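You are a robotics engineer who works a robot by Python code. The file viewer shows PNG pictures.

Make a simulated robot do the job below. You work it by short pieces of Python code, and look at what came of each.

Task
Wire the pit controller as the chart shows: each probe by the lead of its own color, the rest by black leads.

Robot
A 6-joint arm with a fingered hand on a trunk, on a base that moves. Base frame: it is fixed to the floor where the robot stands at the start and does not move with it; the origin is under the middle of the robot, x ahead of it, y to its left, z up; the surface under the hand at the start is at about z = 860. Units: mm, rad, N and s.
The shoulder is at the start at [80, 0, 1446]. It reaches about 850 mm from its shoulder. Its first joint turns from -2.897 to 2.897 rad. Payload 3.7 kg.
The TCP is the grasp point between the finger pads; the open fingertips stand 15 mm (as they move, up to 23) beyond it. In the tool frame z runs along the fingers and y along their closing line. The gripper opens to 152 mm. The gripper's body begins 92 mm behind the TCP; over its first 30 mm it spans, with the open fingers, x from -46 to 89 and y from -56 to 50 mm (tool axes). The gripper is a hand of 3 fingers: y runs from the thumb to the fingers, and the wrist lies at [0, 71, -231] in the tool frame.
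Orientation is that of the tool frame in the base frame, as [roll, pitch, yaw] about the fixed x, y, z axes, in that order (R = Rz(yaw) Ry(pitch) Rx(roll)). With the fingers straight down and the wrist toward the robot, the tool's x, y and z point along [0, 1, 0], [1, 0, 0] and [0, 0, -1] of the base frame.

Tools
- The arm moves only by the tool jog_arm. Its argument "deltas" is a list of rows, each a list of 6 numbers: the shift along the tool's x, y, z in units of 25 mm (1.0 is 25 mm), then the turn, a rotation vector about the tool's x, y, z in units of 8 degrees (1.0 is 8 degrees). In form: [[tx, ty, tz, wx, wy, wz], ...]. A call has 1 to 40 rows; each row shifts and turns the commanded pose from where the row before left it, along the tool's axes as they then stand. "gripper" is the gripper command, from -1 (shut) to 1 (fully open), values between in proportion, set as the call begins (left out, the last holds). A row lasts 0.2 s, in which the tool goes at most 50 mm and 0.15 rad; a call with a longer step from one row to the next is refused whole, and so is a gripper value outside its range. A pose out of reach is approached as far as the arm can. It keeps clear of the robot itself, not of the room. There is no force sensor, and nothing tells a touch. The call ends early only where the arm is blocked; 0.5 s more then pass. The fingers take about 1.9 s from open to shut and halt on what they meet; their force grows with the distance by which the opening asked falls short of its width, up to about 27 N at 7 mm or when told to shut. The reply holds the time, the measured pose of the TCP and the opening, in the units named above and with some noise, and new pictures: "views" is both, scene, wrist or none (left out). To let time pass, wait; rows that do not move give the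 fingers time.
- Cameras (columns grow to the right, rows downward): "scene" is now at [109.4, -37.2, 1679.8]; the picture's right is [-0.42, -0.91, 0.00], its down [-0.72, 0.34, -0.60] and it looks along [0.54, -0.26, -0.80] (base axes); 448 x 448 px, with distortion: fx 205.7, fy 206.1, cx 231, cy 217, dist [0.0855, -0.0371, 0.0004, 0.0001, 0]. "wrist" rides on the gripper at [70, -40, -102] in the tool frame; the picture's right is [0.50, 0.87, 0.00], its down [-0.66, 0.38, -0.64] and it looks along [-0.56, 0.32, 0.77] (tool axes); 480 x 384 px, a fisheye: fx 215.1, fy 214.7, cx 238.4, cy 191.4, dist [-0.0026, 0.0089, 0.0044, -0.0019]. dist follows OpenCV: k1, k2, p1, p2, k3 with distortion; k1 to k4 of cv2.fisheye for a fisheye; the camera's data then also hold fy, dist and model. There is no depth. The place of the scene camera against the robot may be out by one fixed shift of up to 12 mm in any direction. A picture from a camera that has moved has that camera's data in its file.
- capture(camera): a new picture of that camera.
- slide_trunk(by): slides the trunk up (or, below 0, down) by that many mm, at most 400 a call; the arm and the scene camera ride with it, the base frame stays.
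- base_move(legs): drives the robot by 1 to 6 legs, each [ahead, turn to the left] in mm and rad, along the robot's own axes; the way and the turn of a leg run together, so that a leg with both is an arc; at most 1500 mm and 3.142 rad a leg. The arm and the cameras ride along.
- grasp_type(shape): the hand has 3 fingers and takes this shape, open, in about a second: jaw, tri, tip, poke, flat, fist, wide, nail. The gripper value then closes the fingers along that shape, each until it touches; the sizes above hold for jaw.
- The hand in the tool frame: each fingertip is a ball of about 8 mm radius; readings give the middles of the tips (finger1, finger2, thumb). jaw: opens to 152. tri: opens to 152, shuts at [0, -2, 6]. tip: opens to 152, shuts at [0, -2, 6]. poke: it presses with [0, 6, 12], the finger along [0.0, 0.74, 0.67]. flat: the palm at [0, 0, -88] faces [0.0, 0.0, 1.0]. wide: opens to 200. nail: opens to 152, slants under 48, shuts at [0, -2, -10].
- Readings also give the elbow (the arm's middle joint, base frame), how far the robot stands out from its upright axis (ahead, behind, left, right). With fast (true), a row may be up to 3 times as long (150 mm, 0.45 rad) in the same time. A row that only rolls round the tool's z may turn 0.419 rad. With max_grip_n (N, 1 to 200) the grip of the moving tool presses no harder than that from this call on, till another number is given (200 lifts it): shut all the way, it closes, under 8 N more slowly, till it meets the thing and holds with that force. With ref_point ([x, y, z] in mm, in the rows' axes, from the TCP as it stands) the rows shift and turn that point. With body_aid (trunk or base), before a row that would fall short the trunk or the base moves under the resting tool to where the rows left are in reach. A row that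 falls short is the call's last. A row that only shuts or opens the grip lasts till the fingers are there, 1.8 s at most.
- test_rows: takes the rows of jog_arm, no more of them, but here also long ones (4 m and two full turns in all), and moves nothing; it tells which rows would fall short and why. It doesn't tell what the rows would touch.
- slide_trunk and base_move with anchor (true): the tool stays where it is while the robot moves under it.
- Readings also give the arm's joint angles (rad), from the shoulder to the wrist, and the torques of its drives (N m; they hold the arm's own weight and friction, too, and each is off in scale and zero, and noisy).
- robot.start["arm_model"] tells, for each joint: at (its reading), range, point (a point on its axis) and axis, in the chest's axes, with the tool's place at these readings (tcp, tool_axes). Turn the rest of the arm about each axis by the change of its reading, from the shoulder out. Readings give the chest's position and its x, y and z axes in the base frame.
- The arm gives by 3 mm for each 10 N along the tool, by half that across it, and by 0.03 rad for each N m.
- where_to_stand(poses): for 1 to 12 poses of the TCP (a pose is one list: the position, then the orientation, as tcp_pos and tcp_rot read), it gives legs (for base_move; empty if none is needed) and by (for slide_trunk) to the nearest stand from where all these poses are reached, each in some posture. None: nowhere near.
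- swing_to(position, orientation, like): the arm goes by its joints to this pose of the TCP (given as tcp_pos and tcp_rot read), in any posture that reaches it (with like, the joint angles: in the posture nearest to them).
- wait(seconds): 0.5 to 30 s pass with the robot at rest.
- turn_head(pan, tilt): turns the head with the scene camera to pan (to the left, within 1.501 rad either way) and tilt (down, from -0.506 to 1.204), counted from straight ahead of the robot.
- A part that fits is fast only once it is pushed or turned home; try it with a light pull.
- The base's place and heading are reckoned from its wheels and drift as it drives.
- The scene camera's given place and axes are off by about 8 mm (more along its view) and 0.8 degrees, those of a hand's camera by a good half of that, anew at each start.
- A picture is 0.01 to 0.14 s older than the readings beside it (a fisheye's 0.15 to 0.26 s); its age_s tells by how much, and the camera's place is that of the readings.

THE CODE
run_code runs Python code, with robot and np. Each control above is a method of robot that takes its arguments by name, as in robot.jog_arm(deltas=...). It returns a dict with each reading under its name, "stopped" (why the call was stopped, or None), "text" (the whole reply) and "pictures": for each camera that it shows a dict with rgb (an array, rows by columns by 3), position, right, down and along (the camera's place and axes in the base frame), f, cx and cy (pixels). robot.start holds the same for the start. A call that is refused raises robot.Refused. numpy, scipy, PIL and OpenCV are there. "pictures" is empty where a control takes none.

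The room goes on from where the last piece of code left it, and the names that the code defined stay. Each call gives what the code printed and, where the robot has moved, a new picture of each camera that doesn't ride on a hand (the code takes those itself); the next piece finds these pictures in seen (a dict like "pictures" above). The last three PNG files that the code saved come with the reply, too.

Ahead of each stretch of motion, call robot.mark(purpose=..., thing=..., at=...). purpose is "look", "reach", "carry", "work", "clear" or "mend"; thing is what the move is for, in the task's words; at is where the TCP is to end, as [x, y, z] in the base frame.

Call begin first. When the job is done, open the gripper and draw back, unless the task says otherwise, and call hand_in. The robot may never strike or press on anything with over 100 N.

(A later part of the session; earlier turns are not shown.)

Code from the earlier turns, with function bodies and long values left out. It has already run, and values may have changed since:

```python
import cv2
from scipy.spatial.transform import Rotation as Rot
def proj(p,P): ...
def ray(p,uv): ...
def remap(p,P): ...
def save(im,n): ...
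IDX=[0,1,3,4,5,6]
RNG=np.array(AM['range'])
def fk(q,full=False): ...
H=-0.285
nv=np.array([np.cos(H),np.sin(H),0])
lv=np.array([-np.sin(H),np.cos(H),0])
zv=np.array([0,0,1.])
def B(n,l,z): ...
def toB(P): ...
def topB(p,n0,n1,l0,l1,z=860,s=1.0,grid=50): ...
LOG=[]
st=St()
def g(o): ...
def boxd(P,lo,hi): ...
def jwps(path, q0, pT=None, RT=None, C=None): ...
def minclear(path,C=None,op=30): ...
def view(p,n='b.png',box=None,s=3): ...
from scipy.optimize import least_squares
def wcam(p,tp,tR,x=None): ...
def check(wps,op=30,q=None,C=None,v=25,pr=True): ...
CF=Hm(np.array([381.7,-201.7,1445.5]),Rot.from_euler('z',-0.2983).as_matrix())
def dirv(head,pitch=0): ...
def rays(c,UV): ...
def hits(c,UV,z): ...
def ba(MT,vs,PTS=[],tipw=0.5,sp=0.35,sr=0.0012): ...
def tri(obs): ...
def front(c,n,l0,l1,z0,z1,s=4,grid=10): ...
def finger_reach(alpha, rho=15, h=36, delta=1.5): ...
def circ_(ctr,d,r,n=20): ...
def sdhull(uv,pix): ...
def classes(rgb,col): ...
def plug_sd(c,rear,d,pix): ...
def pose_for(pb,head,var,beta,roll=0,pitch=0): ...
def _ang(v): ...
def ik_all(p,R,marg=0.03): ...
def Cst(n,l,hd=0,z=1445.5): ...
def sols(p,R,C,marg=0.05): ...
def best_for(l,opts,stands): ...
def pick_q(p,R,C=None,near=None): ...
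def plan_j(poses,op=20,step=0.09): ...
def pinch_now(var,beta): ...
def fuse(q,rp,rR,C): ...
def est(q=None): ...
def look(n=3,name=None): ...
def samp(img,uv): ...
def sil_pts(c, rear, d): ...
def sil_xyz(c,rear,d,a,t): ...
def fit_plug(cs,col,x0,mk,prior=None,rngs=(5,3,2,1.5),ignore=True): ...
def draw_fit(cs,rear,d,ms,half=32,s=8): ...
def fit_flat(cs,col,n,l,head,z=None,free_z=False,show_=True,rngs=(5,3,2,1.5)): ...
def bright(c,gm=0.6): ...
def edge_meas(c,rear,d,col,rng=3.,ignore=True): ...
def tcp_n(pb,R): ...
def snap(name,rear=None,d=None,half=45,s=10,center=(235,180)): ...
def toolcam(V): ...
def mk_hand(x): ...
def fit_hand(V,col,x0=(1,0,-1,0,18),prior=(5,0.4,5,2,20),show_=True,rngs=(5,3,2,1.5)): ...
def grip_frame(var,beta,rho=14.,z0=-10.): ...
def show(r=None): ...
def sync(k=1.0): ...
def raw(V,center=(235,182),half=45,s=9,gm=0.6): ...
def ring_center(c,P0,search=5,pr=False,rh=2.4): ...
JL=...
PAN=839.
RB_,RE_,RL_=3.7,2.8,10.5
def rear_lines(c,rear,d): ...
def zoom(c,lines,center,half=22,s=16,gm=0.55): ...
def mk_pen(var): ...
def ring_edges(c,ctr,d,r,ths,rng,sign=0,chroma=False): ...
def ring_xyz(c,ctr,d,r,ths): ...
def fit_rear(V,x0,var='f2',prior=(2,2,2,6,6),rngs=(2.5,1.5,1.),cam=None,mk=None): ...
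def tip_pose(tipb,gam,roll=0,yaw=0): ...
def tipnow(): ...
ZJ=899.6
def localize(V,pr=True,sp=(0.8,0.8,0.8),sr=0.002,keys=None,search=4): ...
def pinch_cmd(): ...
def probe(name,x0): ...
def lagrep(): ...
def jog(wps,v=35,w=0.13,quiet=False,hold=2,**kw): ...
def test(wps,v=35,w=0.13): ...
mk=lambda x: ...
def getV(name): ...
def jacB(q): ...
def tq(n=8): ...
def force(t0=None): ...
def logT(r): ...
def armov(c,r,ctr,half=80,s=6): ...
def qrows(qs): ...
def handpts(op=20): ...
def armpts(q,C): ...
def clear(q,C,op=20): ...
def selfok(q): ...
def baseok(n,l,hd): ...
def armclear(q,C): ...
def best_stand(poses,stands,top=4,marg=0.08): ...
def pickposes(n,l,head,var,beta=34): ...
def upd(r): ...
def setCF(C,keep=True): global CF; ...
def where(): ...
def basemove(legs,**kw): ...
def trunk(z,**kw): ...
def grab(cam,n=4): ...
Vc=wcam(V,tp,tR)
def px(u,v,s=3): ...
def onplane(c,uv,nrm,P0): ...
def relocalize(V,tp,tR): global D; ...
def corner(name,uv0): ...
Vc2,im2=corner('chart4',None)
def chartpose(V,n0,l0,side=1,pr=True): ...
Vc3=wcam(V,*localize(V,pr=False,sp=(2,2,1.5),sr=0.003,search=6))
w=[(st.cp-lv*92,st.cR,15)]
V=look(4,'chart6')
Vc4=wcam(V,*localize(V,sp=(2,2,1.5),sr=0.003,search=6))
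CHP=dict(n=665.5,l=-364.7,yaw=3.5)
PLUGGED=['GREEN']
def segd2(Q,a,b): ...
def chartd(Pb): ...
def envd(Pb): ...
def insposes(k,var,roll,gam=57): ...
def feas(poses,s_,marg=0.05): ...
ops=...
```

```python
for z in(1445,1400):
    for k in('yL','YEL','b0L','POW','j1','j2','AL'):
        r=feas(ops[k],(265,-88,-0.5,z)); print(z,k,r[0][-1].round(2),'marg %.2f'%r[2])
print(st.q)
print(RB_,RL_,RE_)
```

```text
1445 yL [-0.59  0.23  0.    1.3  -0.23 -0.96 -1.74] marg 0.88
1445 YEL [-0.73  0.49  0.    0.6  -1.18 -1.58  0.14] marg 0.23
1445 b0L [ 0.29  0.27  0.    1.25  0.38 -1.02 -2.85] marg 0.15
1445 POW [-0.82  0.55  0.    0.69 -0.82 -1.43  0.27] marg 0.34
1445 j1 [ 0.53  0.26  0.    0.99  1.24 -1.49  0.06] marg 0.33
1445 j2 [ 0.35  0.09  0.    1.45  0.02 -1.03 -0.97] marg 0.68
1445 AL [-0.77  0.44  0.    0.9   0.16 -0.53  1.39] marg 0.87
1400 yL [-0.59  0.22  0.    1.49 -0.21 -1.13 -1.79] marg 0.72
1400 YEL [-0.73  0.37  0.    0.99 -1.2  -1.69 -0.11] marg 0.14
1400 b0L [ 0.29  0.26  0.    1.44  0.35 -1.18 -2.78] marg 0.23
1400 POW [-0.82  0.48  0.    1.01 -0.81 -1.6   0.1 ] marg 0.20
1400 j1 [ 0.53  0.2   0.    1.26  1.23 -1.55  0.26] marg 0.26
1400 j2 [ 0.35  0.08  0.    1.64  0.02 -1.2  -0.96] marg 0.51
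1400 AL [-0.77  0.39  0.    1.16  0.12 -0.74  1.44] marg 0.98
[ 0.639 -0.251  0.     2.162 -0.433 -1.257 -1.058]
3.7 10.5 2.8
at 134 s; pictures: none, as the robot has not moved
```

```python
def route(poses,op=26,step=0.1,pr=True):
    """joint-space path through the poses; returns waypoints for jog, and the clearances"""
    qs=[st.q.copy()]
    for ps_ in poses: qs.append(pick_q(ps_[0],ps_[1],near=qs[-1]))
    path=[]
    for a,b in zip(qs[:-1],qs[1:]):
        pr_=[CF@fk(a+(b-a)*t) for t in np.linspace(0,1,7)]
        L=sum(np.linalg.norm(x[:3,3]-y[:3,3]) for x,y in zip(pr_[:-1],pr_[1:])); A=sum(Rot.from_matrix(x[:3,:3].T@y[:3,:3]).magnitude() for x,y in zip(pr_[:-1],pr_[1:]))
        m=int(np.ceil(max(L/36,A/0.115,np.abs(b-a).max()/0.16,1))); path+=[a+(b-a)*(i+1)/m for i in range(m)]
    w=[(p,R,48) for p,R in jwps(path,st.q,poses[-1][0],poses[-1][1])]
    cl=minclear(path,op=op); ok=all(selfok(q) for q in path)
    if pr: print('rows',len(w),'qend',qs[-1].round(2),cl,'selfok',ok)
    return w,cl
def go(w,**kw):
    if not test(w,w=0.148): return False
    jog(w,w=0.148,**kw); return True
VAR='f2'; BETA=34
via=(st.cp+lv*45,st.cR); v2=pose_for((712,170,950),75,'f2',36); pre=pose_for((721.5,203,905),88,'f2',34)
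w,cl=route([via,v2,pre])
robot.mark(purpose='reach',thing='left plug of the yellow lead',at=list(map(float,pre[0])))
go(w,hold=3)
V=look(4,'yL'); x=fit_flat(V,'yellow',721.5,198,88,rngs=(9,5,3,2,1.5)); view(V,'w.png',s=2)
```

```text
rows 19 qend [-0.59  0.22  0.    1.45 -0.22 -1.09 -1.77] {'table': 33, 'wall': 321, 'boxes': 53, 'probes': 97, 'chart': 18, 'plugs': 49} selfok True
test(19 rows): every row is in reach
t 138.6 pinch [723.2 203.  905.6] fk-cmd [1.7 0.  0.6] [-0.   -0.41 -0.24] open 25.7 rho [22.1 21.2 20.9] z [ -9.8  -8.8 -10.4] tipz [902.9 920.4 904.2] 
   q [-0.59, 0.227, 0.0, 1.442, -0.222, -1.082, -1.772] tq [0.02, 10.18, -0.52, 4.92, 0.04, 0.6, -0.04]
plug yellow rear n,l,head,z [718.7 195.9  87.3 866.1] sd [0.14 0.23 0.4  0.01] med 0.17 [34]
at 139 s; pictures: scene, fit.png, w.png
```

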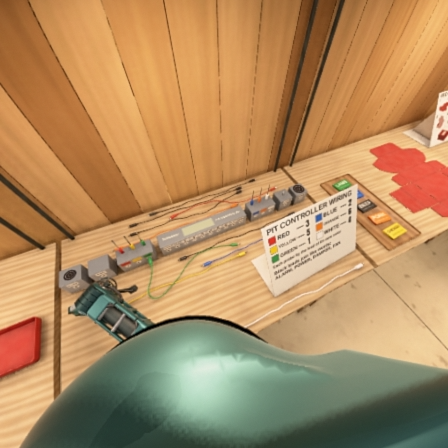

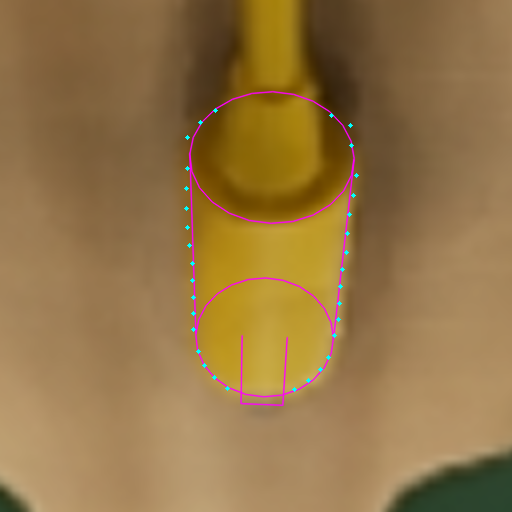

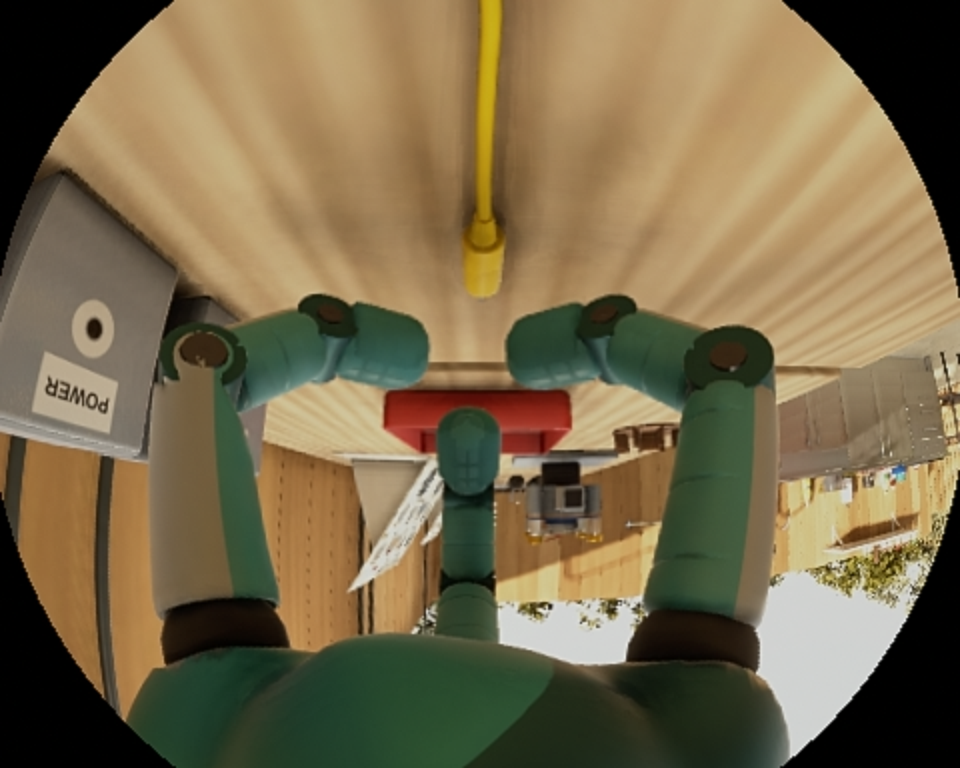

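```python
def pinch_est():
    ep,eR=est(); return toB(ep+eR@grip_frame(VAR,0)[0])
def descend(x,col,d=5.,z=869.8,beta=34,yaw=0):
    sync(); hd=x[2]; pb=np.array([x[0]+d*np.cos(np.radians(hd)),x[1]+d*np.sin(np.radians(hd))])
    w=[pose_for((*pb,884),hd+yaw,VAR,beta)+(12,),pose_for((*pb,z),hd+yaw,VAR,beta)+(6,)]
    jog(w,hold=3)
    V=look(3,'down'); y=fit_flat(V,col,x[0],x[1],hd,free_z=True,rngs=(4,3,2,1.5)); pe=pinch_est(); dd=pe[:2]-y[:2]; h=np.radians(y[2])
    print('pinch ahead of rear %.1f, left %.1f, above axis %.1f'%(dd@[np.cos(h),np.sin(h)],dd@[-np.sin(h),np.cos(h)],pe[2]-y[3]))
    return V,y
print([ (r['clock'],r['opening']) for r in LOG if 70<r['clock']<84])
V,y=descend(x,'yellow'); save(raw(V,half=45,s=9),'z.png')
Vg=getV('g_np_down'); save(raw(Vg,half=45,s=9),'z0.png')
```

```text
[(71.8, 26.1), (74.1, 26.0), (75.5, 11.3), (76.8, 9.7), (78.3, 10.1), (80.0, 7.9), (83.9, 7.8)]
t 140.3 pinch [717.9 201.2 871.2] fk-cmd [-1.   0.3  1.5] [ 0.17  0.18 -0.09] open 25.7 rho [20.6 21.2 20.9] z [-10.4  -8.8 -10.4] tipz [870.  886.1 869.6] 
   q [-0.593, 0.225, 0.0, 1.316, -0.241, -0.969, -1.723] tq [-0.38, 8.62, -0.74, 3.47, -0.28, 0.45, -0.09]
plug yellow rear n,l,head,z [718.4 196.1  87.  864.4] sd [0.15 1.21 0.36 0.33] med 0.19 [37]
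pinch ahead of rear 5.1, left 0.7, above axis 6.8
at 140 s; pictures: scene, fit.png, z.png, z0.png
```

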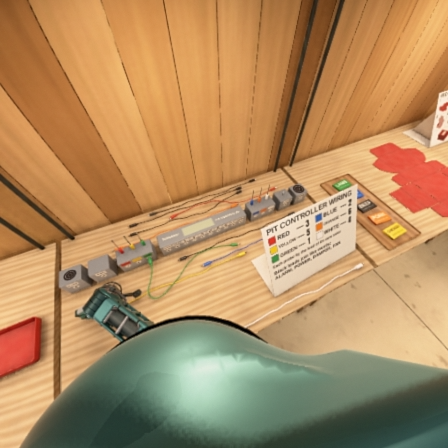

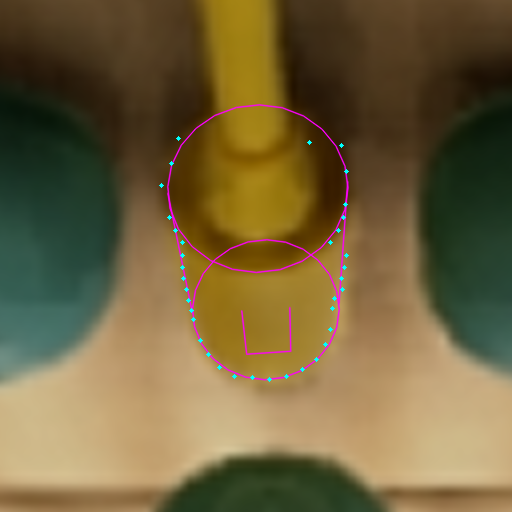

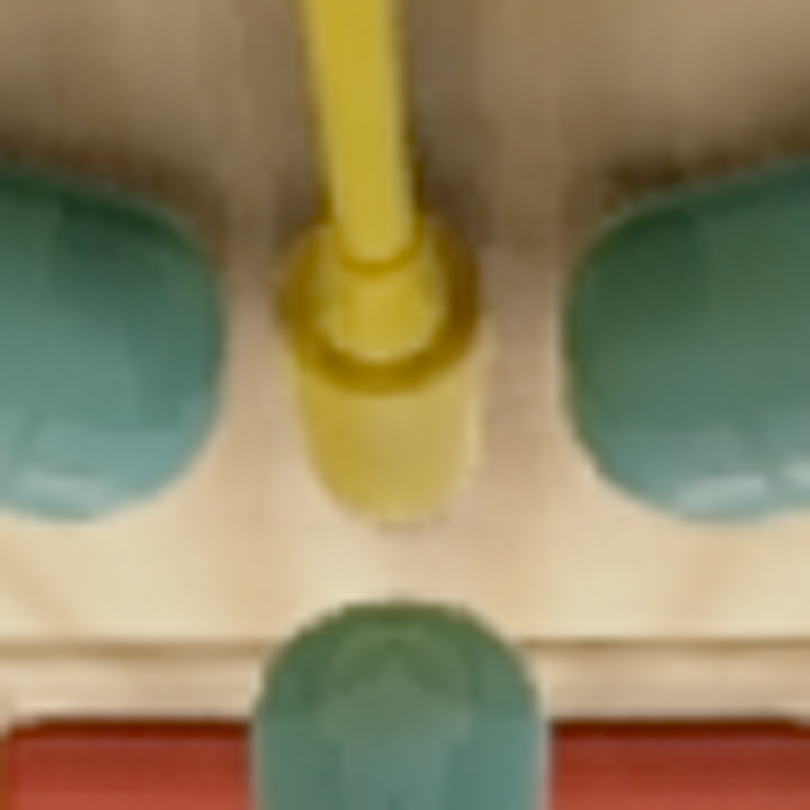

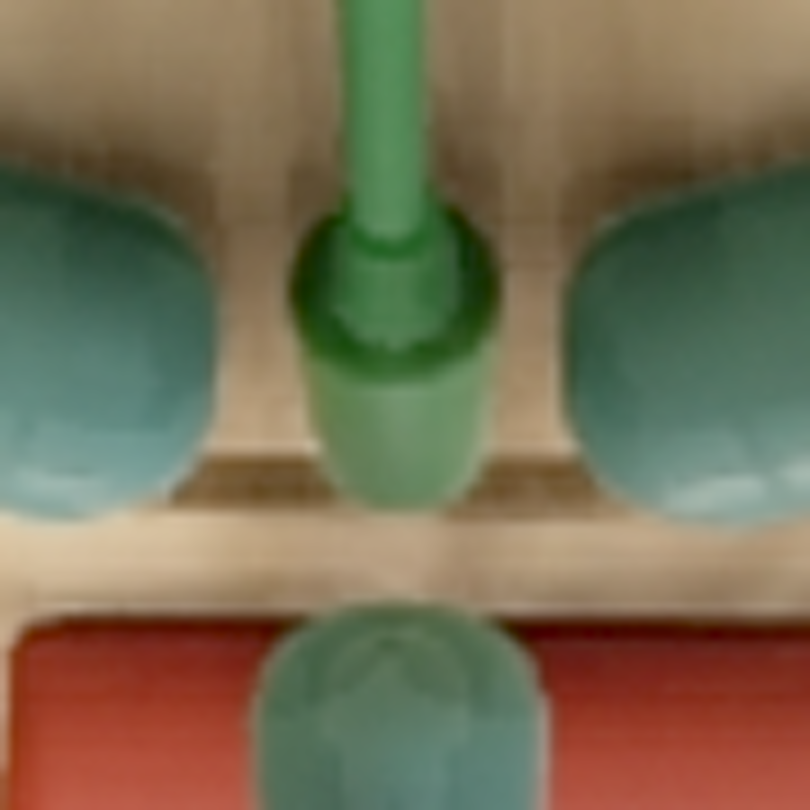

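```python
def grasp(y,lift=24):
    pe=pinch_est(); h=np.radians(y[2]); left=np.array([-np.sin(h),np.cos(h)]); e=(pe[:2]-y[:2])@left
    sh=B(*(-np.clip(e,-2,2)*left),0)
    jog([(st.cp+sh-zv*1.0,st.cR,0.5)],hold=3,gripper=g(3),max_grip_n=5,quiet=True); print('closed',st.r['opening'],st.tips.ravel())
    jog([(st.cp+zv*lift,st.cR,8)],hold=0,quiet=True); print('lifted',st.r['opening'])
    jog([],hold=3,gripper=-1,max_grip_n=22)
    return look(4,'held')
robot.mark(purpose='reach',thing='left plug of the yellow lead',at=list(map(float,st.cp)))
V=grasp(y)
xh,im=fit_rear(V,np.array([-5,0,-3.4,0,37.]),prior=(2,2,2,6,8),rngs=(3,2,1.5,1.)); save(im,'fit.png')
save(np.hstack([raw(V,half=40,s=9),raw(getV('g_np_22'),half=40,s=9)]),'z.png')
```

```text
closed 12.7 [ 12.5   8.5 -10.8  -7.6   4.9 -11.8   0.4 -14.7 -10.7]
lifted 11.5
t 144.2 pinch [718.2 200.7 891.4] fk-cmd [-1.5 -0.1 -1.4] [ 0.19  0.18 -0.08] open 9.2 rho [14.7  2.8 13.3] z [ -9.8 -17.3 -10.4] tipz [891.4 902.5 892. ] 
   q [-0.59, 0.216, 0.0, 1.405, -0.225, -1.045, -1.749] tq [0.07, 10.16, -0.18, 5.22, -0.03, 0.75, -0.06]
rear fit [-1.29  0.71 -5.69  7.13 47.89] tip(tool) [-10.51  12.84  23.41] [23, 22, 8] med 1.18
at 144 s; pictures: scene, fit.png, z.png
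```

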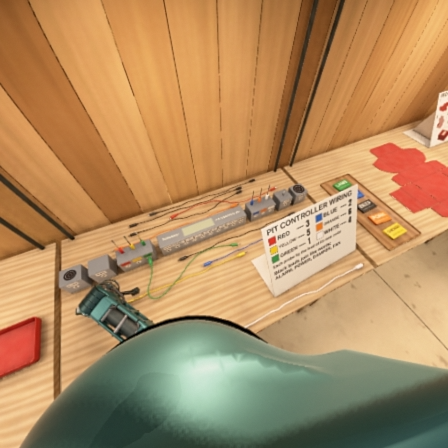

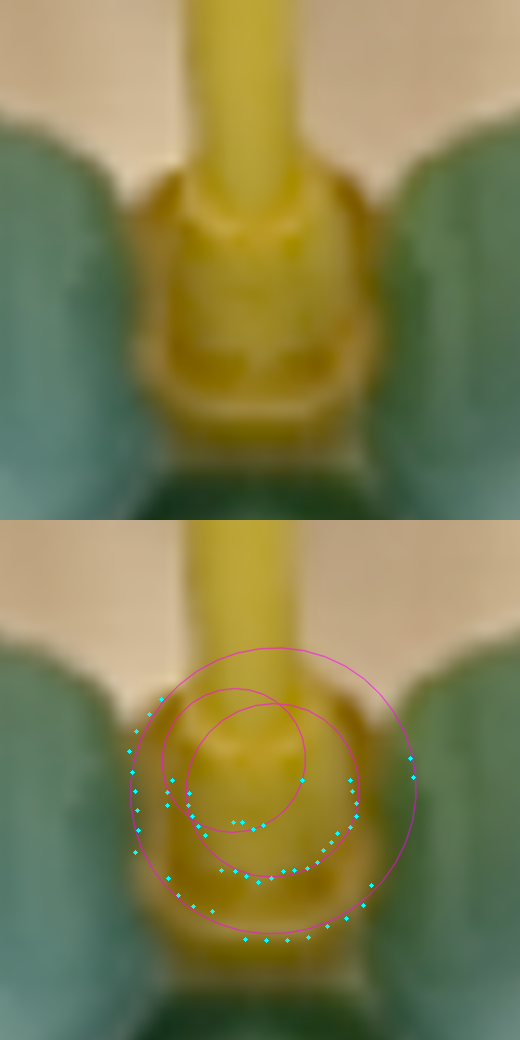

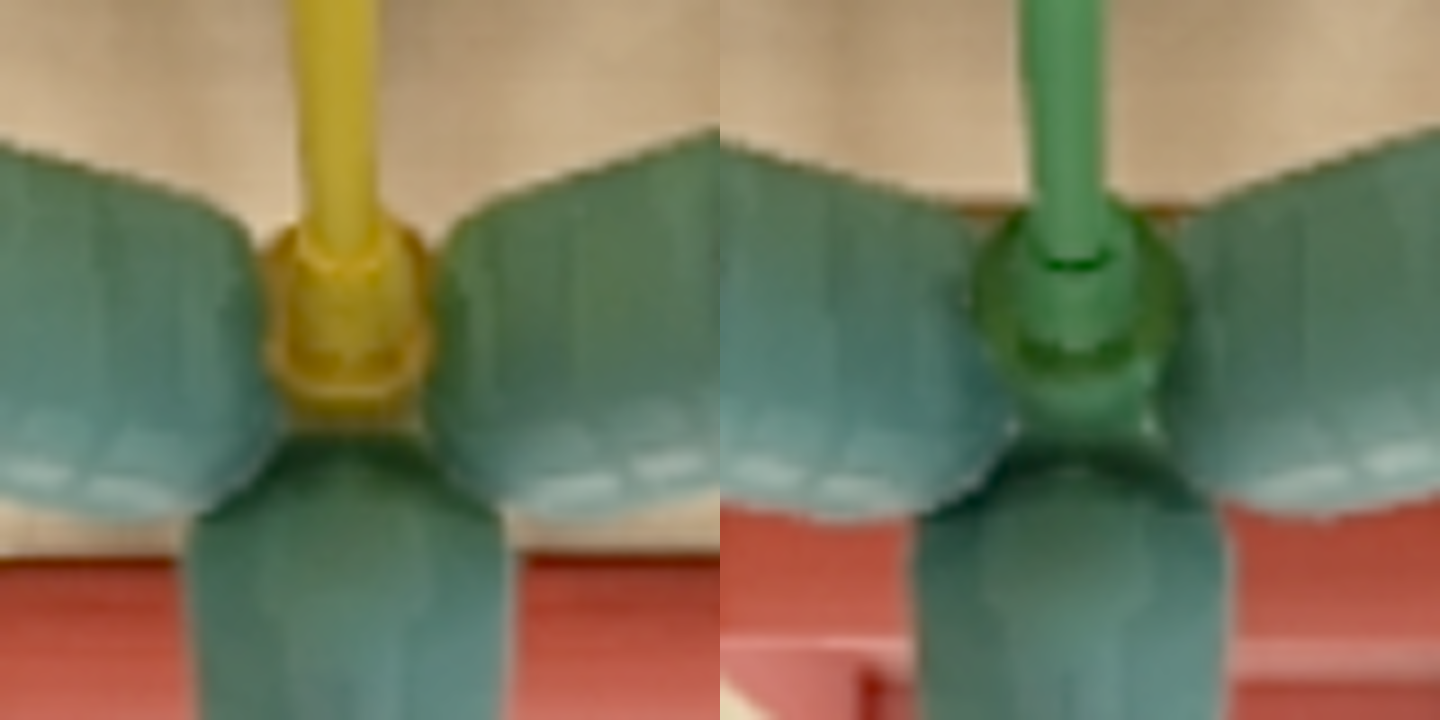

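```python
for nm in('g_np_closed','g_np_lift','g_np_shut','g_np_22','g_panel2','g_preins','g_ins0','g_ins1','g_ins2','g_ins30','g_ins31'):
    print(nm,getV(nm)['tips'].ravel())
V=look(8,'held y')
ims=[]
for x0 in([-2,0.3,-3.4,0,34.],[-2,0.3,-3.4,0,28.]):
    xh,im=fit_rear(V,np.array(x0),prior=(2,1,2,3,8),rngs=(1.5,1.2,1.)); ims.append(im)
xg,im=fit_rear(getV('g_np_22'),np.array([-7,0.5,-3.4,0,36.]),prior=(2,1,2,3,8),rngs=(1.5,1.2,1.)); ims.append(im)
save(np.hstack(ims),'fit.png')
```

```text
g_np_closed [ 14.    8.2  -9.8  -8.5   4.  -11.8   0.1 -14.   -9.9]
g_np_lift [ 14.    8.2  -9.8  -9.6   5.3 -11.1   0.1 -14.   -9.9]
g_np_shut [ 13.2   7.5 -10.4  -6.9   4.4 -11.    0.1 -13.  -10.2]
g_np_22 [ 13.    7.2 -10.6  -3.8   2.9 -15.8   0.1 -13.  -10.2]
g_panel2 [ 13.    7.2 -10.6  -4.9   3.3 -15.6   0.1 -13.  -10.2]
g_preins [ 13.    7.2 -10.6  -4.9   3.3 -15.6   0.1 -13.  -10.2]
g_ins0 [ 13.    7.2 -10.6  -4.9   3.3 -15.6   0.1 -13.  -10.2]
g_ins1 [ 13.    7.2 -10.6  -4.9   3.3 -15.6   0.1 -13.  -10.2]
g_ins2 [ 13.    7.2 -10.6  -4.9   3.3 -15.6   0.1 -13.  -10.2]
g_ins30 [ 13.    7.2 -10.6  -6.1   2.8 -14.1   0.1 -13.  -10.2]
g_ins31 [ 11.7   7.2 -11.7  -6.9   3.7 -10.7   0.1 -13.  -10.2]
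rear fit [-2.02  0.94 -4.03  7.91 39.04] tip(tool) [-14.7   16.17  17.75] [16, 8, 9] med 0.67
rear fit [ 0.68  0.61 -5.52  5.14 40.51] tip(tool) [-16.33  14.43  21.48] [20, 16, 7] med 0.73
rear fit [-7.91  0.65 -3.82 -0.11 35.69] tip(tool) [-15.35   9.52  12.7 ] [20, 22, 16] med 0.72
at 144 s; pictures: fit.png
```

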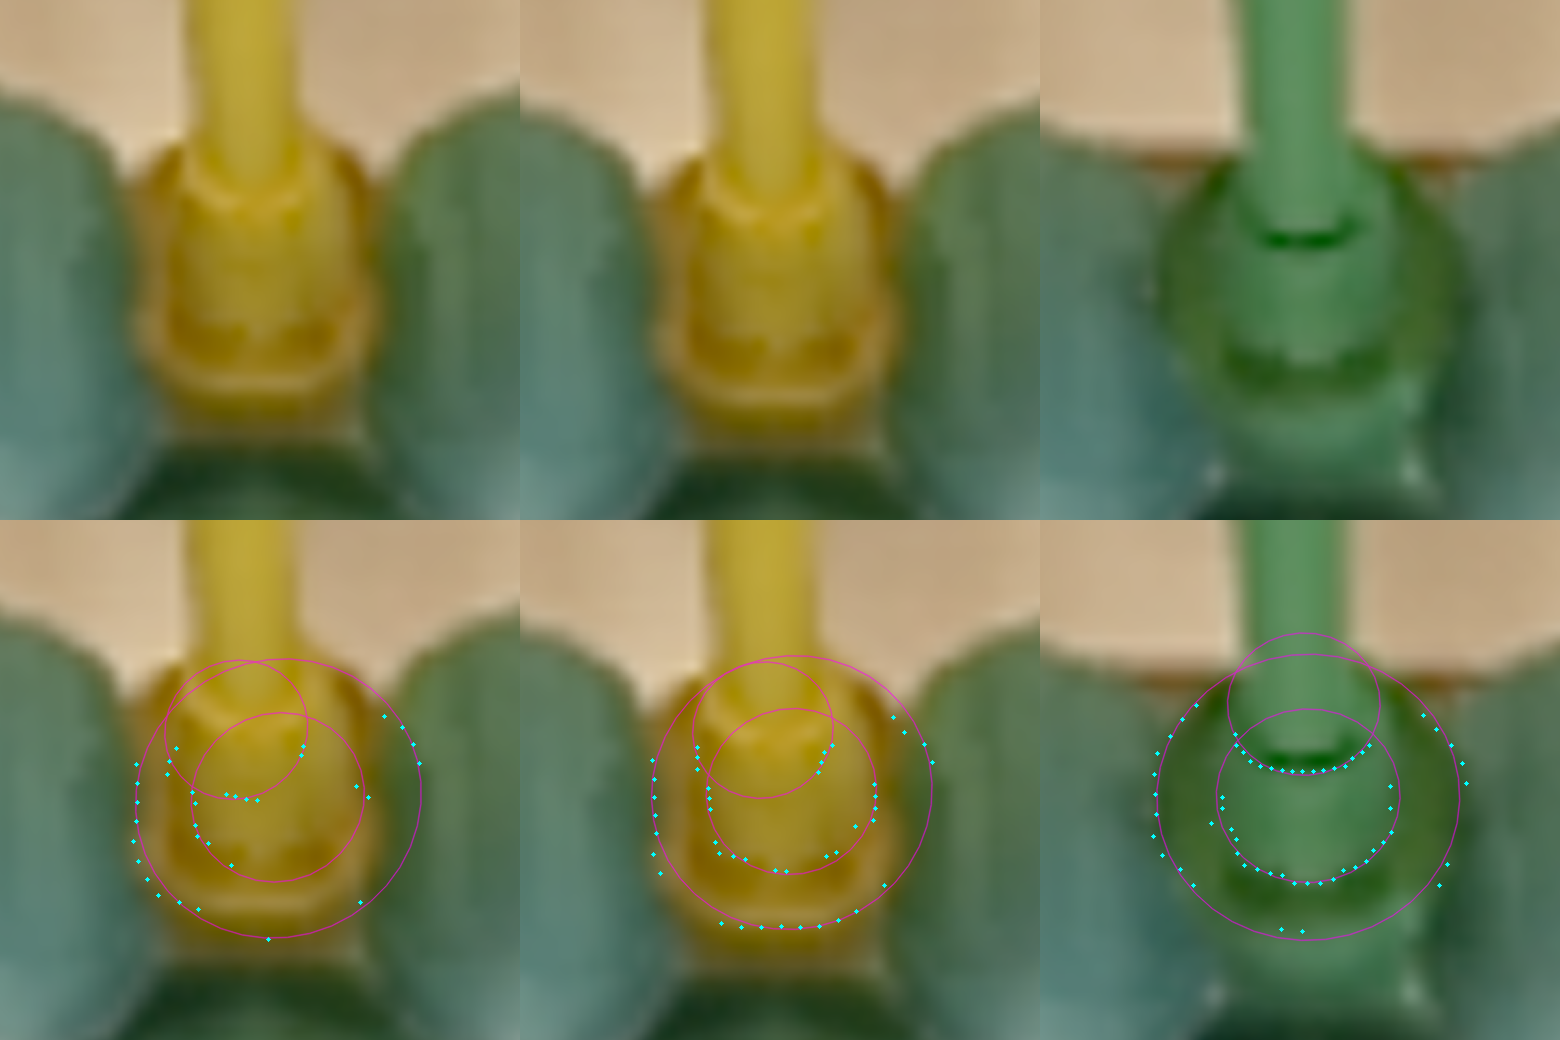

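```python
from scipy.ndimage import gaussian_filter, map_coordinates
def rays_(c,U): return np.array([ray(c,u) for u in U])
def pframe(x,var=None):
    rear,d=mk_pen(var or VAR)(x); G=grip_frame(var or VAR,x[4])[1]; lf=np.cross(G[:,2],d); lf/=np.linalg.norm(lf); return rear,np.array([d,lf,np.cross(d,lf)]).T
def tool_x(rear_t,d_t,var=None):
    var=var or VAR; pn,G0=grip_frame(var,0); v=G0.T@d_t; b=np.degrees(np.arctan2(-v[2],v[0])); G=grip_frame(var,b)[1]
    return np.r_[G.T@(rear_t-pn),np.degrees(np.arcsin(v[1])),b]
def flat_x(V,y): return tool_x(V['tR'].T@(B(y[0],y[1],y[3])-V['tp']),V['tR'].T@dirv(y[2]))
def sdf_plug(P):
    r=np.hypot(P[...,1],P[...,2]); a=P[...,0]
    return np.minimum(np.minimum(np.maximum(r-6.1,np.maximum(-a,a-28)),np.maximum(r-(3.7+0.9*np.clip(a,-10.5,0)/10.5),np.maximum(-10.5-a,a))),np.maximum(r-2.25,np.maximum(-30-a,a)))
def lumf(V):
    L=np.log(V['rgb'].astype(float)@[0.3,0.59,0.11]+12); return gaussian_filter(L,0.45)-gaussian_filter(L,3.0)
def track(V0,x0,V1,x1=None,prior=(1.5,3,3,6,10),show_=True,wid=4.4,amax=4):
    c=toolcam(V0); rear,F=pframe(x0); u0=proj(c,rear)
    U=np.stack(np.meshgrid(np.arange(-16,16,0.5),np.arange(-22,20,0.5)),-1).reshape(-1,2)+u0
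    d=rays_(c,U)@F; P=np.tile((c['position']-rear)@F,(len(U),1))+d*80
    for i in range(60): P+=d*np.clip(sdf_plug(P),0,8)[:,None]
    k=(sdf_plug(P)<0.05)&(np.abs(P[:,1])<wid)&(P[:,0]>-13)&(P[:,0]<amax); P=P[k]; U=U[k]
    I0=map_coordinates(lumf(V0),[U[:,1],U[:,0]],order=3); L1=lumf(V1); c1=toolcam(V1); reg=[P[:,0]<-6,P[:,0]>=-6]
    def res(x):
        r_,F_=pframe(x); u=proj(c1,r_+P@F_.T); I=map_coordinates(L1,[u[:,1],u[:,0]],order=1); out=[]
        for m in reg:
            a=I[m]-I[m].mean(); b=I0[m]-I0[m].mean(); out.append((a/np.linalg.norm(a)-b/np.linalg.norm(b))*7)
        return np.concatenate(out+[(x-xp)/np.array(prior)])
    xp=np.array(x0 if x1 is None else x1,float); best=None
    for dz in(0,1.5,3):
        for db in(-3,0,4,9):
            s=least_squares(res,xp+[0,0,dz,0,db],x_scale=[3,1,1,3,3],diff_step=None,jac='3-point')
            if best is None or s.cost<best.cost: best=s
    x=best.x; r_,F_=pframe(x); n0=reg[0].sum(); ncc=[1-0.5*np.sum((best.fun[a:b]/7)**2) for a,b in((0,n0),(n0,len(P)))]
    print('track',x.round(2),'ncc',np.round(ncc,2),'tip(tool)',(r_+F_[:,0]*41.5).round(2))
    ims=[]
    for cc,xx in((c,x0),(c1,x)):
        r_,F_=pframe(xx); ims.append(zoom(cc,rear_lines(cc,r_,F_[:,0])[:3],u0,half=20,s=12))
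    return x,np.hstack(ims)
Vd=getV('down'); x0=flat_x(Vd,y); print(x0.round(2))
xh,im=track(Vd,x0,V)
Vg=getV('g_np_down'); yg=fit_flat(Vg,'green',*toB(Vg['tp']+Vg['tR']@grip_frame('f2',0)[0])[:2]-[0,7],90,free_z=True,show_=False); xg0=flat_x(Vg,yg); print(xg0.round(2))
for nm in('g_np_closed','g_np_lift','g_np_shut','g_np_22','g_preins'):
    xg,img=track(Vg,xg0,getV(nm))
save(np.hstack([im,img]),'fit.png')
```

```text
[-5.09 -0.74 -6.84 -0.21 34.16]
track [-4.31 -0.13 -4.7   3.78 26.  ] ncc [0.24 0.38] tip(tool) [-19.73  14.4   10.49]
plug green rear n,l,head,z [751.7 277.6  89.6 865.9] sd [0.08 0.74 0.35 0.25] med 0.13 [37]
[-10.19   0.32  -5.8   -0.71  33.7 ]
track [-9.81  0.67 -4.09  0.21 35.86] ncc [0.85 0.9 ] tip(tool) [-13.69   8.86  11.87]
track [-10.86   0.74  -3.52  -2.09  38.83] ncc [0.8  0.77] tip(tool) [-13.07   6.65  11.94]
track [-10.59   0.84  -3.08  -1.51  38.34] ncc [0.82 0.82] tip(tool) [-13.4    7.44  11.58]
track [-10.59   0.7   -3.69  -1.69  37.63] ncc [0.83 0.82] tip(tool) [-13.43   7.15  11.79]
track [-9.96  0.93 -3.16 -1.3  40.08] ncc [0.8  0.92] tip(tool) [-13.08   7.54  12.72]
at 144 s; pictures: fit.png
```

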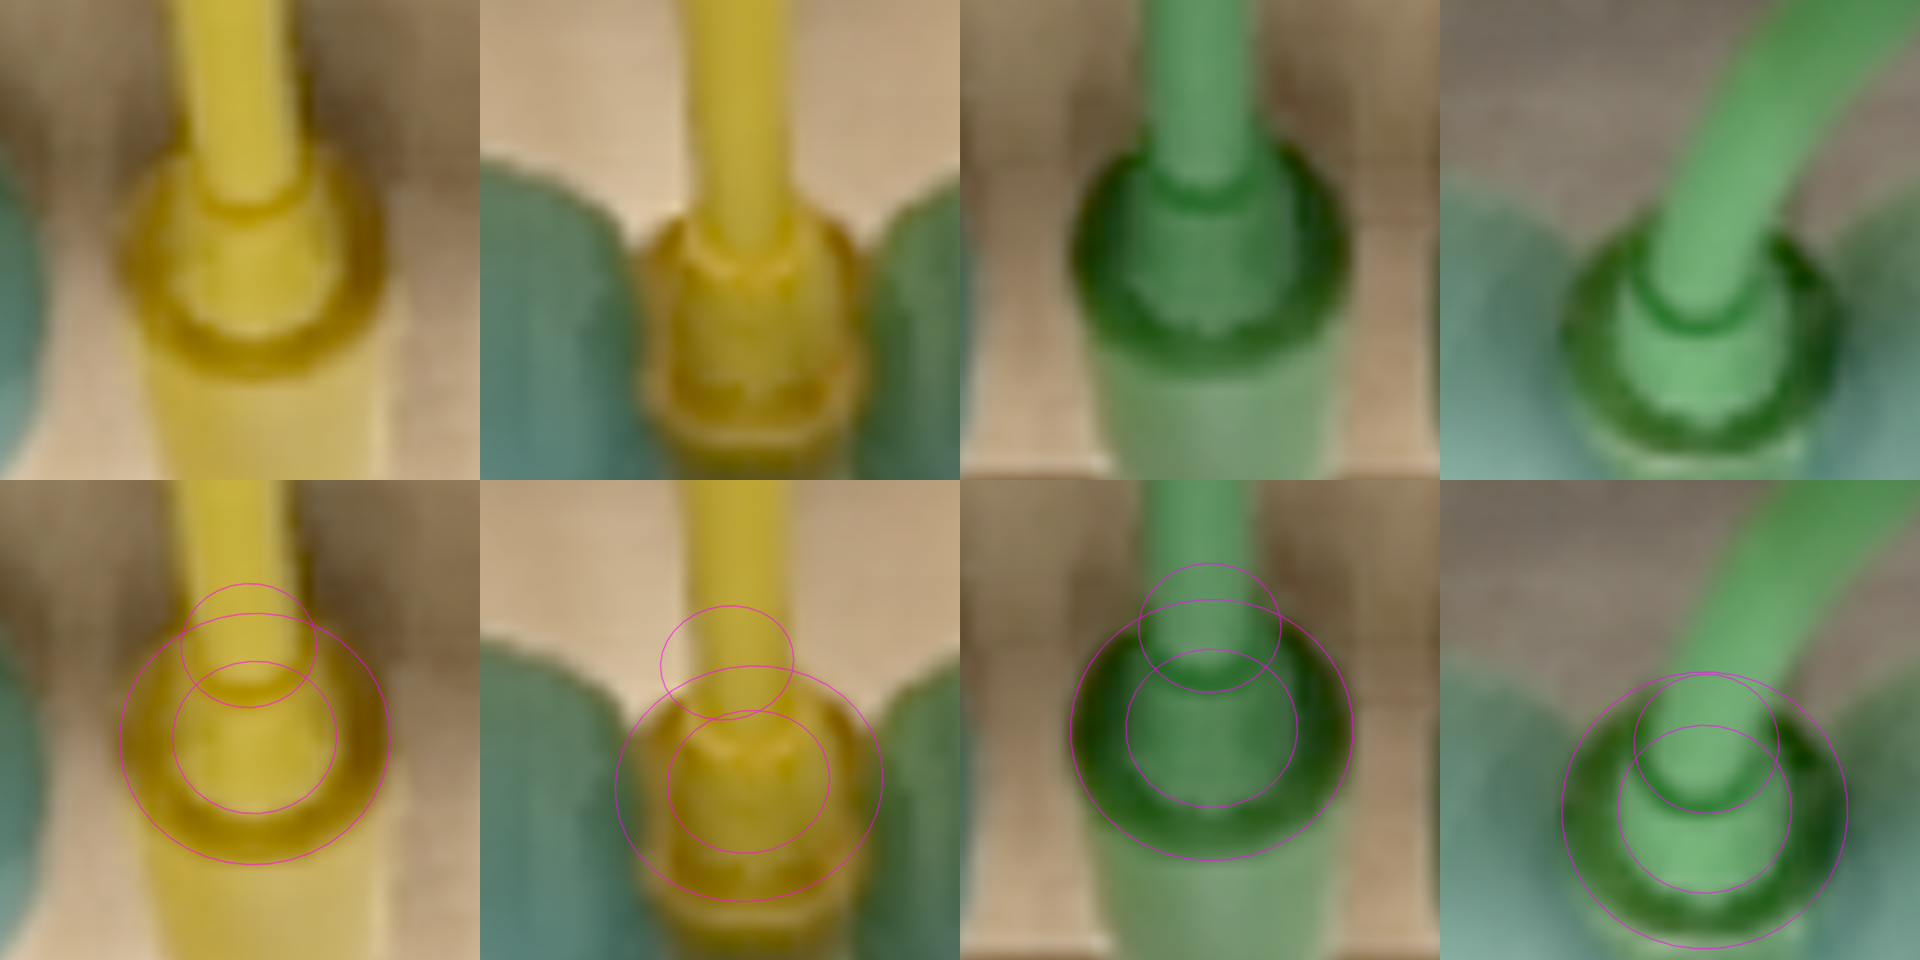

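```python
RB=Rot.from_euler('z',H).as_matrix()
def handR(gam,roll,yaw=0): return RB@Rot.from_euler('x',np.radians(roll)).as_matrix()@Rot.from_euler('z',np.radians(-yaw)).as_matrix()@grip_frame(VAR,gam)[1].T
def upv(roll): return RB@Rot.from_euler('x',np.radians(roll)).as_matrix()@np.array([0,0,1.])
def lfv(roll): return RB@Rot.from_euler('x',np.radians(roll)).as_matrix()@np.array([0,1.,0])
def tipT(x): r_,d_=mk_pen(VAR)(x); return r_+41.5*d_
def at_tip(k,ntip,x,gam,roll,du=0,dl=0):
    R=handR(gam,roll,x[3]); return B(ntip,JL[k],ZJ)+du*upv(roll)+dl*lfv(roll)-R@tipT(x),R
xh=np.array([-4,0,-3.6,0,37.]); ROLL=-29
hov=at_tip('YELLOW',829,xh,45,ROLL)
v1=pose_for((728,165,925),62,'f2',36,-5); v2=pose_for((770,75,920),12,'f2',43,-22)
w,cl=route([v1,v2,hov],op=10)
robot.mark(purpose='carry',thing='yellow lead plug to the YELLOW probe jack',at=list(map(float,hov[0])))
go(w,hold=3)
V=look(5,'y hov'); tp,tR=localize(V,sp=(2,2,2),sr=0.003,search=6); view(V,'w.png',s=2)
xt,im=track(Vd,x0,V,xh); save(im,'fit.png')
```

```text
rows 17 qend [-0.73  0.52  0.    0.65 -1.04 -1.72 -0.03] {'table': 9, 'wall': 281, 'boxes': 14, 'probes': 55, 'chart': 326, 'plugs': 15} selfok True
test(17 rows): every row is in reach
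t 148.7 pinch [791.9  49.1 898. ] fk-cmd [ 0.5  0.6 -0.2] [ 0.19  0.09 -0.07] open 8.7 rho [14.7  5.  13.3] z [ -9.8 -16.5 -10.4] tipz [891.7 909.6 904.1] 
   q [-0.726, 0.524, 0.0, 0.639, -1.038, -1.712, -0.03] tq [-0.18, 11.8, -0.46, 3.45, -0.84, -0.31, 0.04]
loc [('ALARM', [0.4, 0.3]), ('RED', [-0.9, 0.3]), ('cALARM', [-0.1, 0.2]), ('cPOWER', [0.2, 0.2]), ('j1', [0.5, 0.2]), ('j2', [1.0, 0.1]), ('j3', [1.5, 0.1])] -> [-0.19  1.01 -0.24] [-0.04  0.01 -0.28] rms 0.47
track [-3.13 -0.04 -4.59 -2.1  35.8 ] ncc [0.61 0.85] tip(tool) [-19.33   9.36  16.15]
at 149 s; pictures: scene, w.png, fit.png
```

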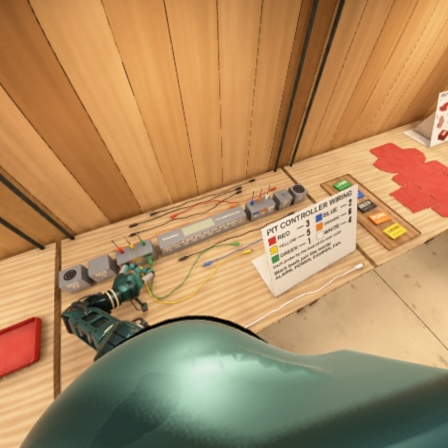

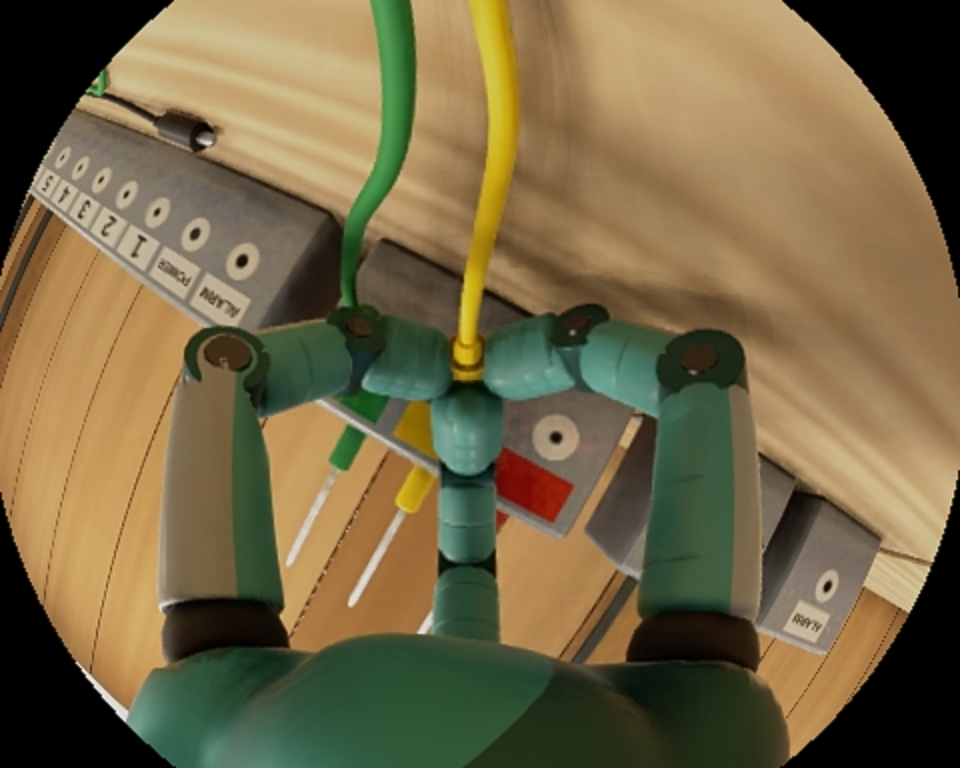

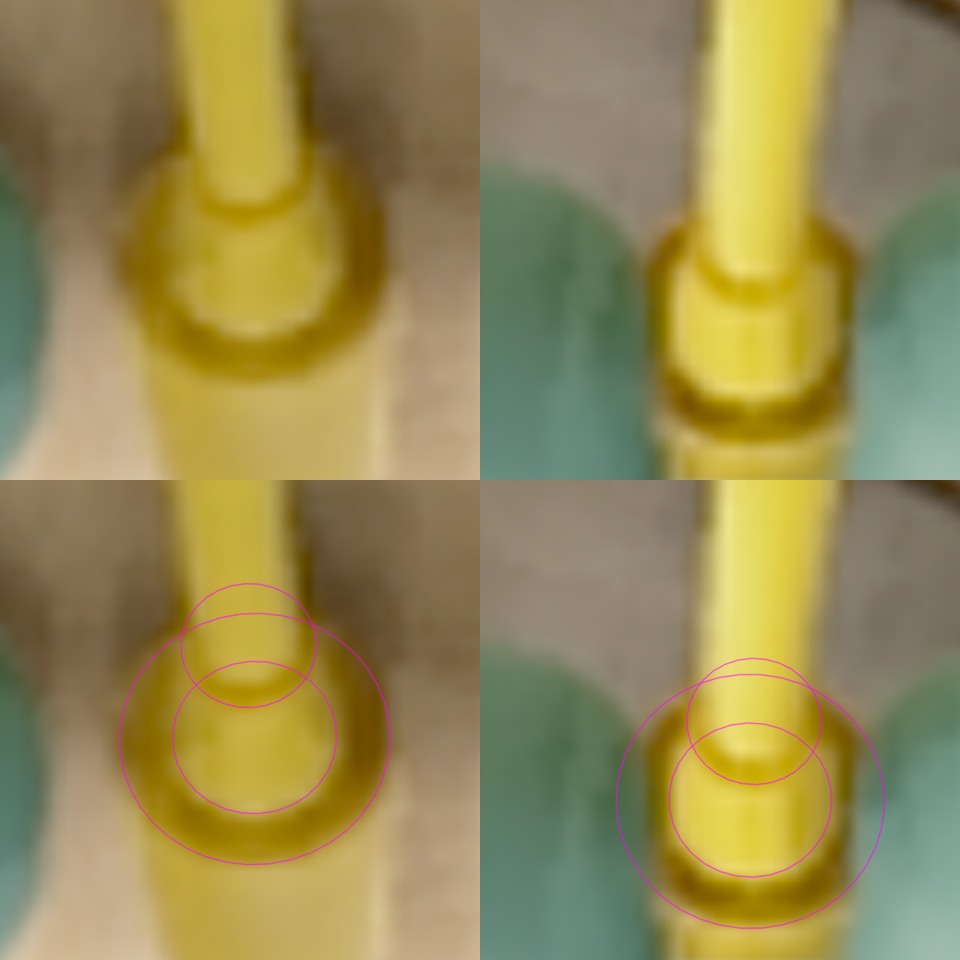

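```python
def loc2(V,k0,sp=1.5,sr=0.003,search=5,pr=True):
    obs=[]
    for k in JL:
        if k in PLUGGED or k==k0 or abs(JL[k]-JL[k0])>330: continue
        P0=B(PAN,JL[k],ZJ); u=proj(V,P0)
        if np.hypot(u[0]-238,u[1]-191)>222 or not(8<u[1]<376) or abs((P0-V['position'])@lv)>2.0*abs((P0-V['position'])@nv): continue
        P,ncc,vis,rms=ring_center(V,P0,search=search,rh=3.2 if k[-3:] in('ARM','WER','PER','FAN') else 2.5)
        if ncc>0.72 and vis>0.65 and rms<9: obs.append((k,P0,proj(V,P),0.15+0.0015*abs(JL[k]-JL[k0])))
    def pose(x): return V['tp']+B(*x[:3]),Rot.from_rotvec(x[3:]).as_matrix()@V['tR']
    s=least_squares(lambda x:np.concatenate([(proj(wcam(V,*pose(x)),P0)-uv)/sg for k,P0,uv,sg in obs]+[x[:3]/sp,x[3:]/sr]),np.zeros(6),loss='soft_l1',x_scale=[1,1,1,.002,.002,.002])
    c=wcam(V,*pose(s.x))
    if pr: print('loc2',s.x[:3].round(2),np.degrees(s.x[3:]).round(2),[(k,(proj(c,P0)-uv).round(1).tolist()) for k,P0,uv,sg in obs])
    return pose(s.x)
def vsync(V,k0,**kw):
    tp,tR=loc2(V,k0,**kw); relocalize(V,tp,tR); st.cp,st.cR=tp.copy(),tR.copy(); st.off=tp-est()[0]; return tp,tR
def status(k,x,ref=None,n=3):
    V=look(n,'ins'); tp,tR=loc2(V,k,pr=False,sp=2.5); pin=toB(tp+tR@grip_frame(VAR,0)[0]); im=None
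    if ref is not None: x,im=track(ref[0],ref[1],V,x,prior=(1,2,2,4,8))
    r_,d_=mk_pen(VAR)(x); J=B(0,JL[k],ZJ); U=np.array([nv,lfv(ROLL),upv(ROLL)]); dB=U@(tR@d_)
    print('  pinch',(U@(B(*pin)-J)).round(1),'tip',(U@(tp+tR@(r_+41.5*d_)-J)).round(1),'pitch %.1f yaw %.1f'%(np.degrees(np.arcsin(dB[2])),np.degrees(np.arcsin(dB[1]))),'lag',(U@(tp-st.cp)).round(1),'tips',st.tips.ravel())
    return V,x,im
vsync(V,'YELLOW'); xh=xt.copy(); xh[3]=-1.8; REF=(Vd,x0)
robot.mark(purpose='work',thing='yellow lead plug into the YELLOW probe jack',at=list(map(float,at_tip('YELLOW',852,xh,55,ROLL)[0])))
jog([at_tip('YELLOW',836.5,xh,45,ROLL)+(4,)],hold=3)
V,xt,im1=status('YELLOW',xh,REF); T0q=np.array(st.r['joint torques'])[IDX]
save(im1,'fit.png')
```

```text
loc2 [-0.36  0.98 -0.23] [-0.03  0.01 -0.23] [('ALARM', [-0.3, -0.2]), ('RED', [0.1, 0.0]), ('cALARM', [-0.1, -0.1]), ('cPOWER', [-0.0, -0.0]), ('j1', [0.0, 0.0]), ('j2', [-0.1, 0.0]), ('j3', [-0.0, 0.0])]
base [ 264.2  -85.1 1445.5] hd -0.7
t 150.2 pinch [796.7  48.1 897.7] fk-cmd [-1.2 -0.4 -0.5] [ 0.01  0.2  -0.05] open 8.7 rho [14.7  5.  13.3] z [ -9.8 -16.5 -10.4] tipz [891.4 909.2 903.9] 
   q [-0.712, 0.513, 0.0, 0.665, -1.054, -1.688, -0.079] tq [0.3, 12.72, -0.69, 3.83, -0.8, -0.27, 0.04]
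track [-2.950e+00 -2.000e-02 -4.680e+00 -1.450e+00  3.666e+01] ncc [0.59 0.86] tip(tool) [-18.84   9.63  16.76]
  pinch [ 7.974e+02  3.000e-01 -1.900e+00] tip [ 8.362e+02  5.000e-01 -1.100e+00] pitch 8.1 yaw 0.3 lag [-0.5  0.2 -0.3] tips [ 12.4   7.9  -9.8  -4.5   2.1 -16.5  -0.2 -13.3 -10.4]
at 150 s; pictures: scene, fit.png
```

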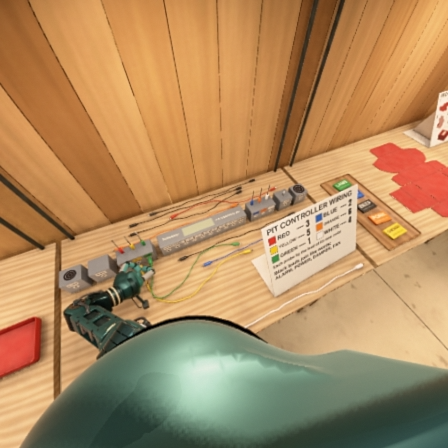

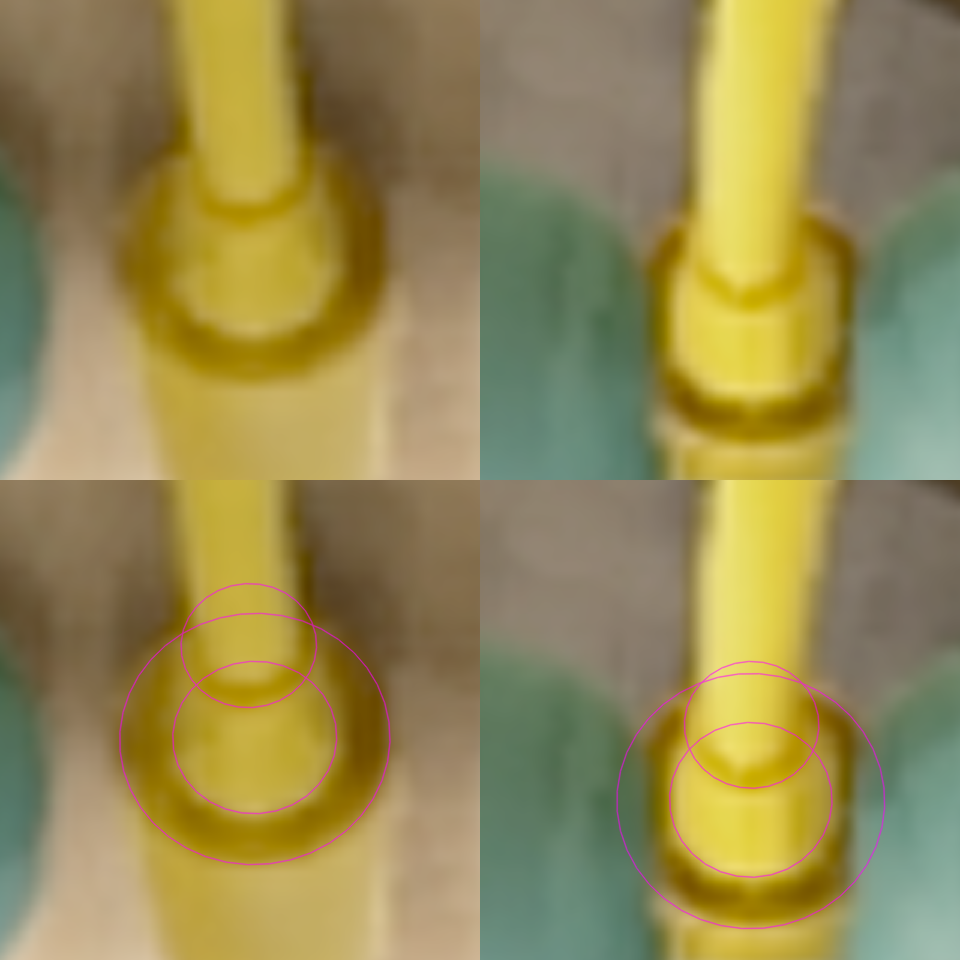

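```python
np.set_printoptions(suppress=True,linewidth=200)
def nudge(dn,dl=0,du=0): return st.cp+dn*nv+dl*lfv(ROLL)+du*upv(ROLL)
jog([(nudge(1.5,-0.35,0.8),st.cR,3),(nudge(7.5,-0.35,0.9),st.cR,2)],hold=3,quiet=True)
V,xt,im1=status('YELLOW',xt,REF); print('F',force()); save(im1,'fit.png')
```

```text
track [-2.96  0.08 -4.51 -1.44 35.7 ] ncc [0.58 0.86] tip(tool) [-19.24  10.    16.14]
  pinch [804.   -0.4  -1.4] tip [842.7  -0.2   0.2] pitch 9.0 yaw 0.2 lag [-1.4 -0.2 -0.8] tips [ 12.4   7.9  -9.8  -4.5   2.1 -16.5  -0.2 -13.3 -10.4]
F [0.5 2.5 0.6]
at 152 s; pictures: scene, fit.png
```

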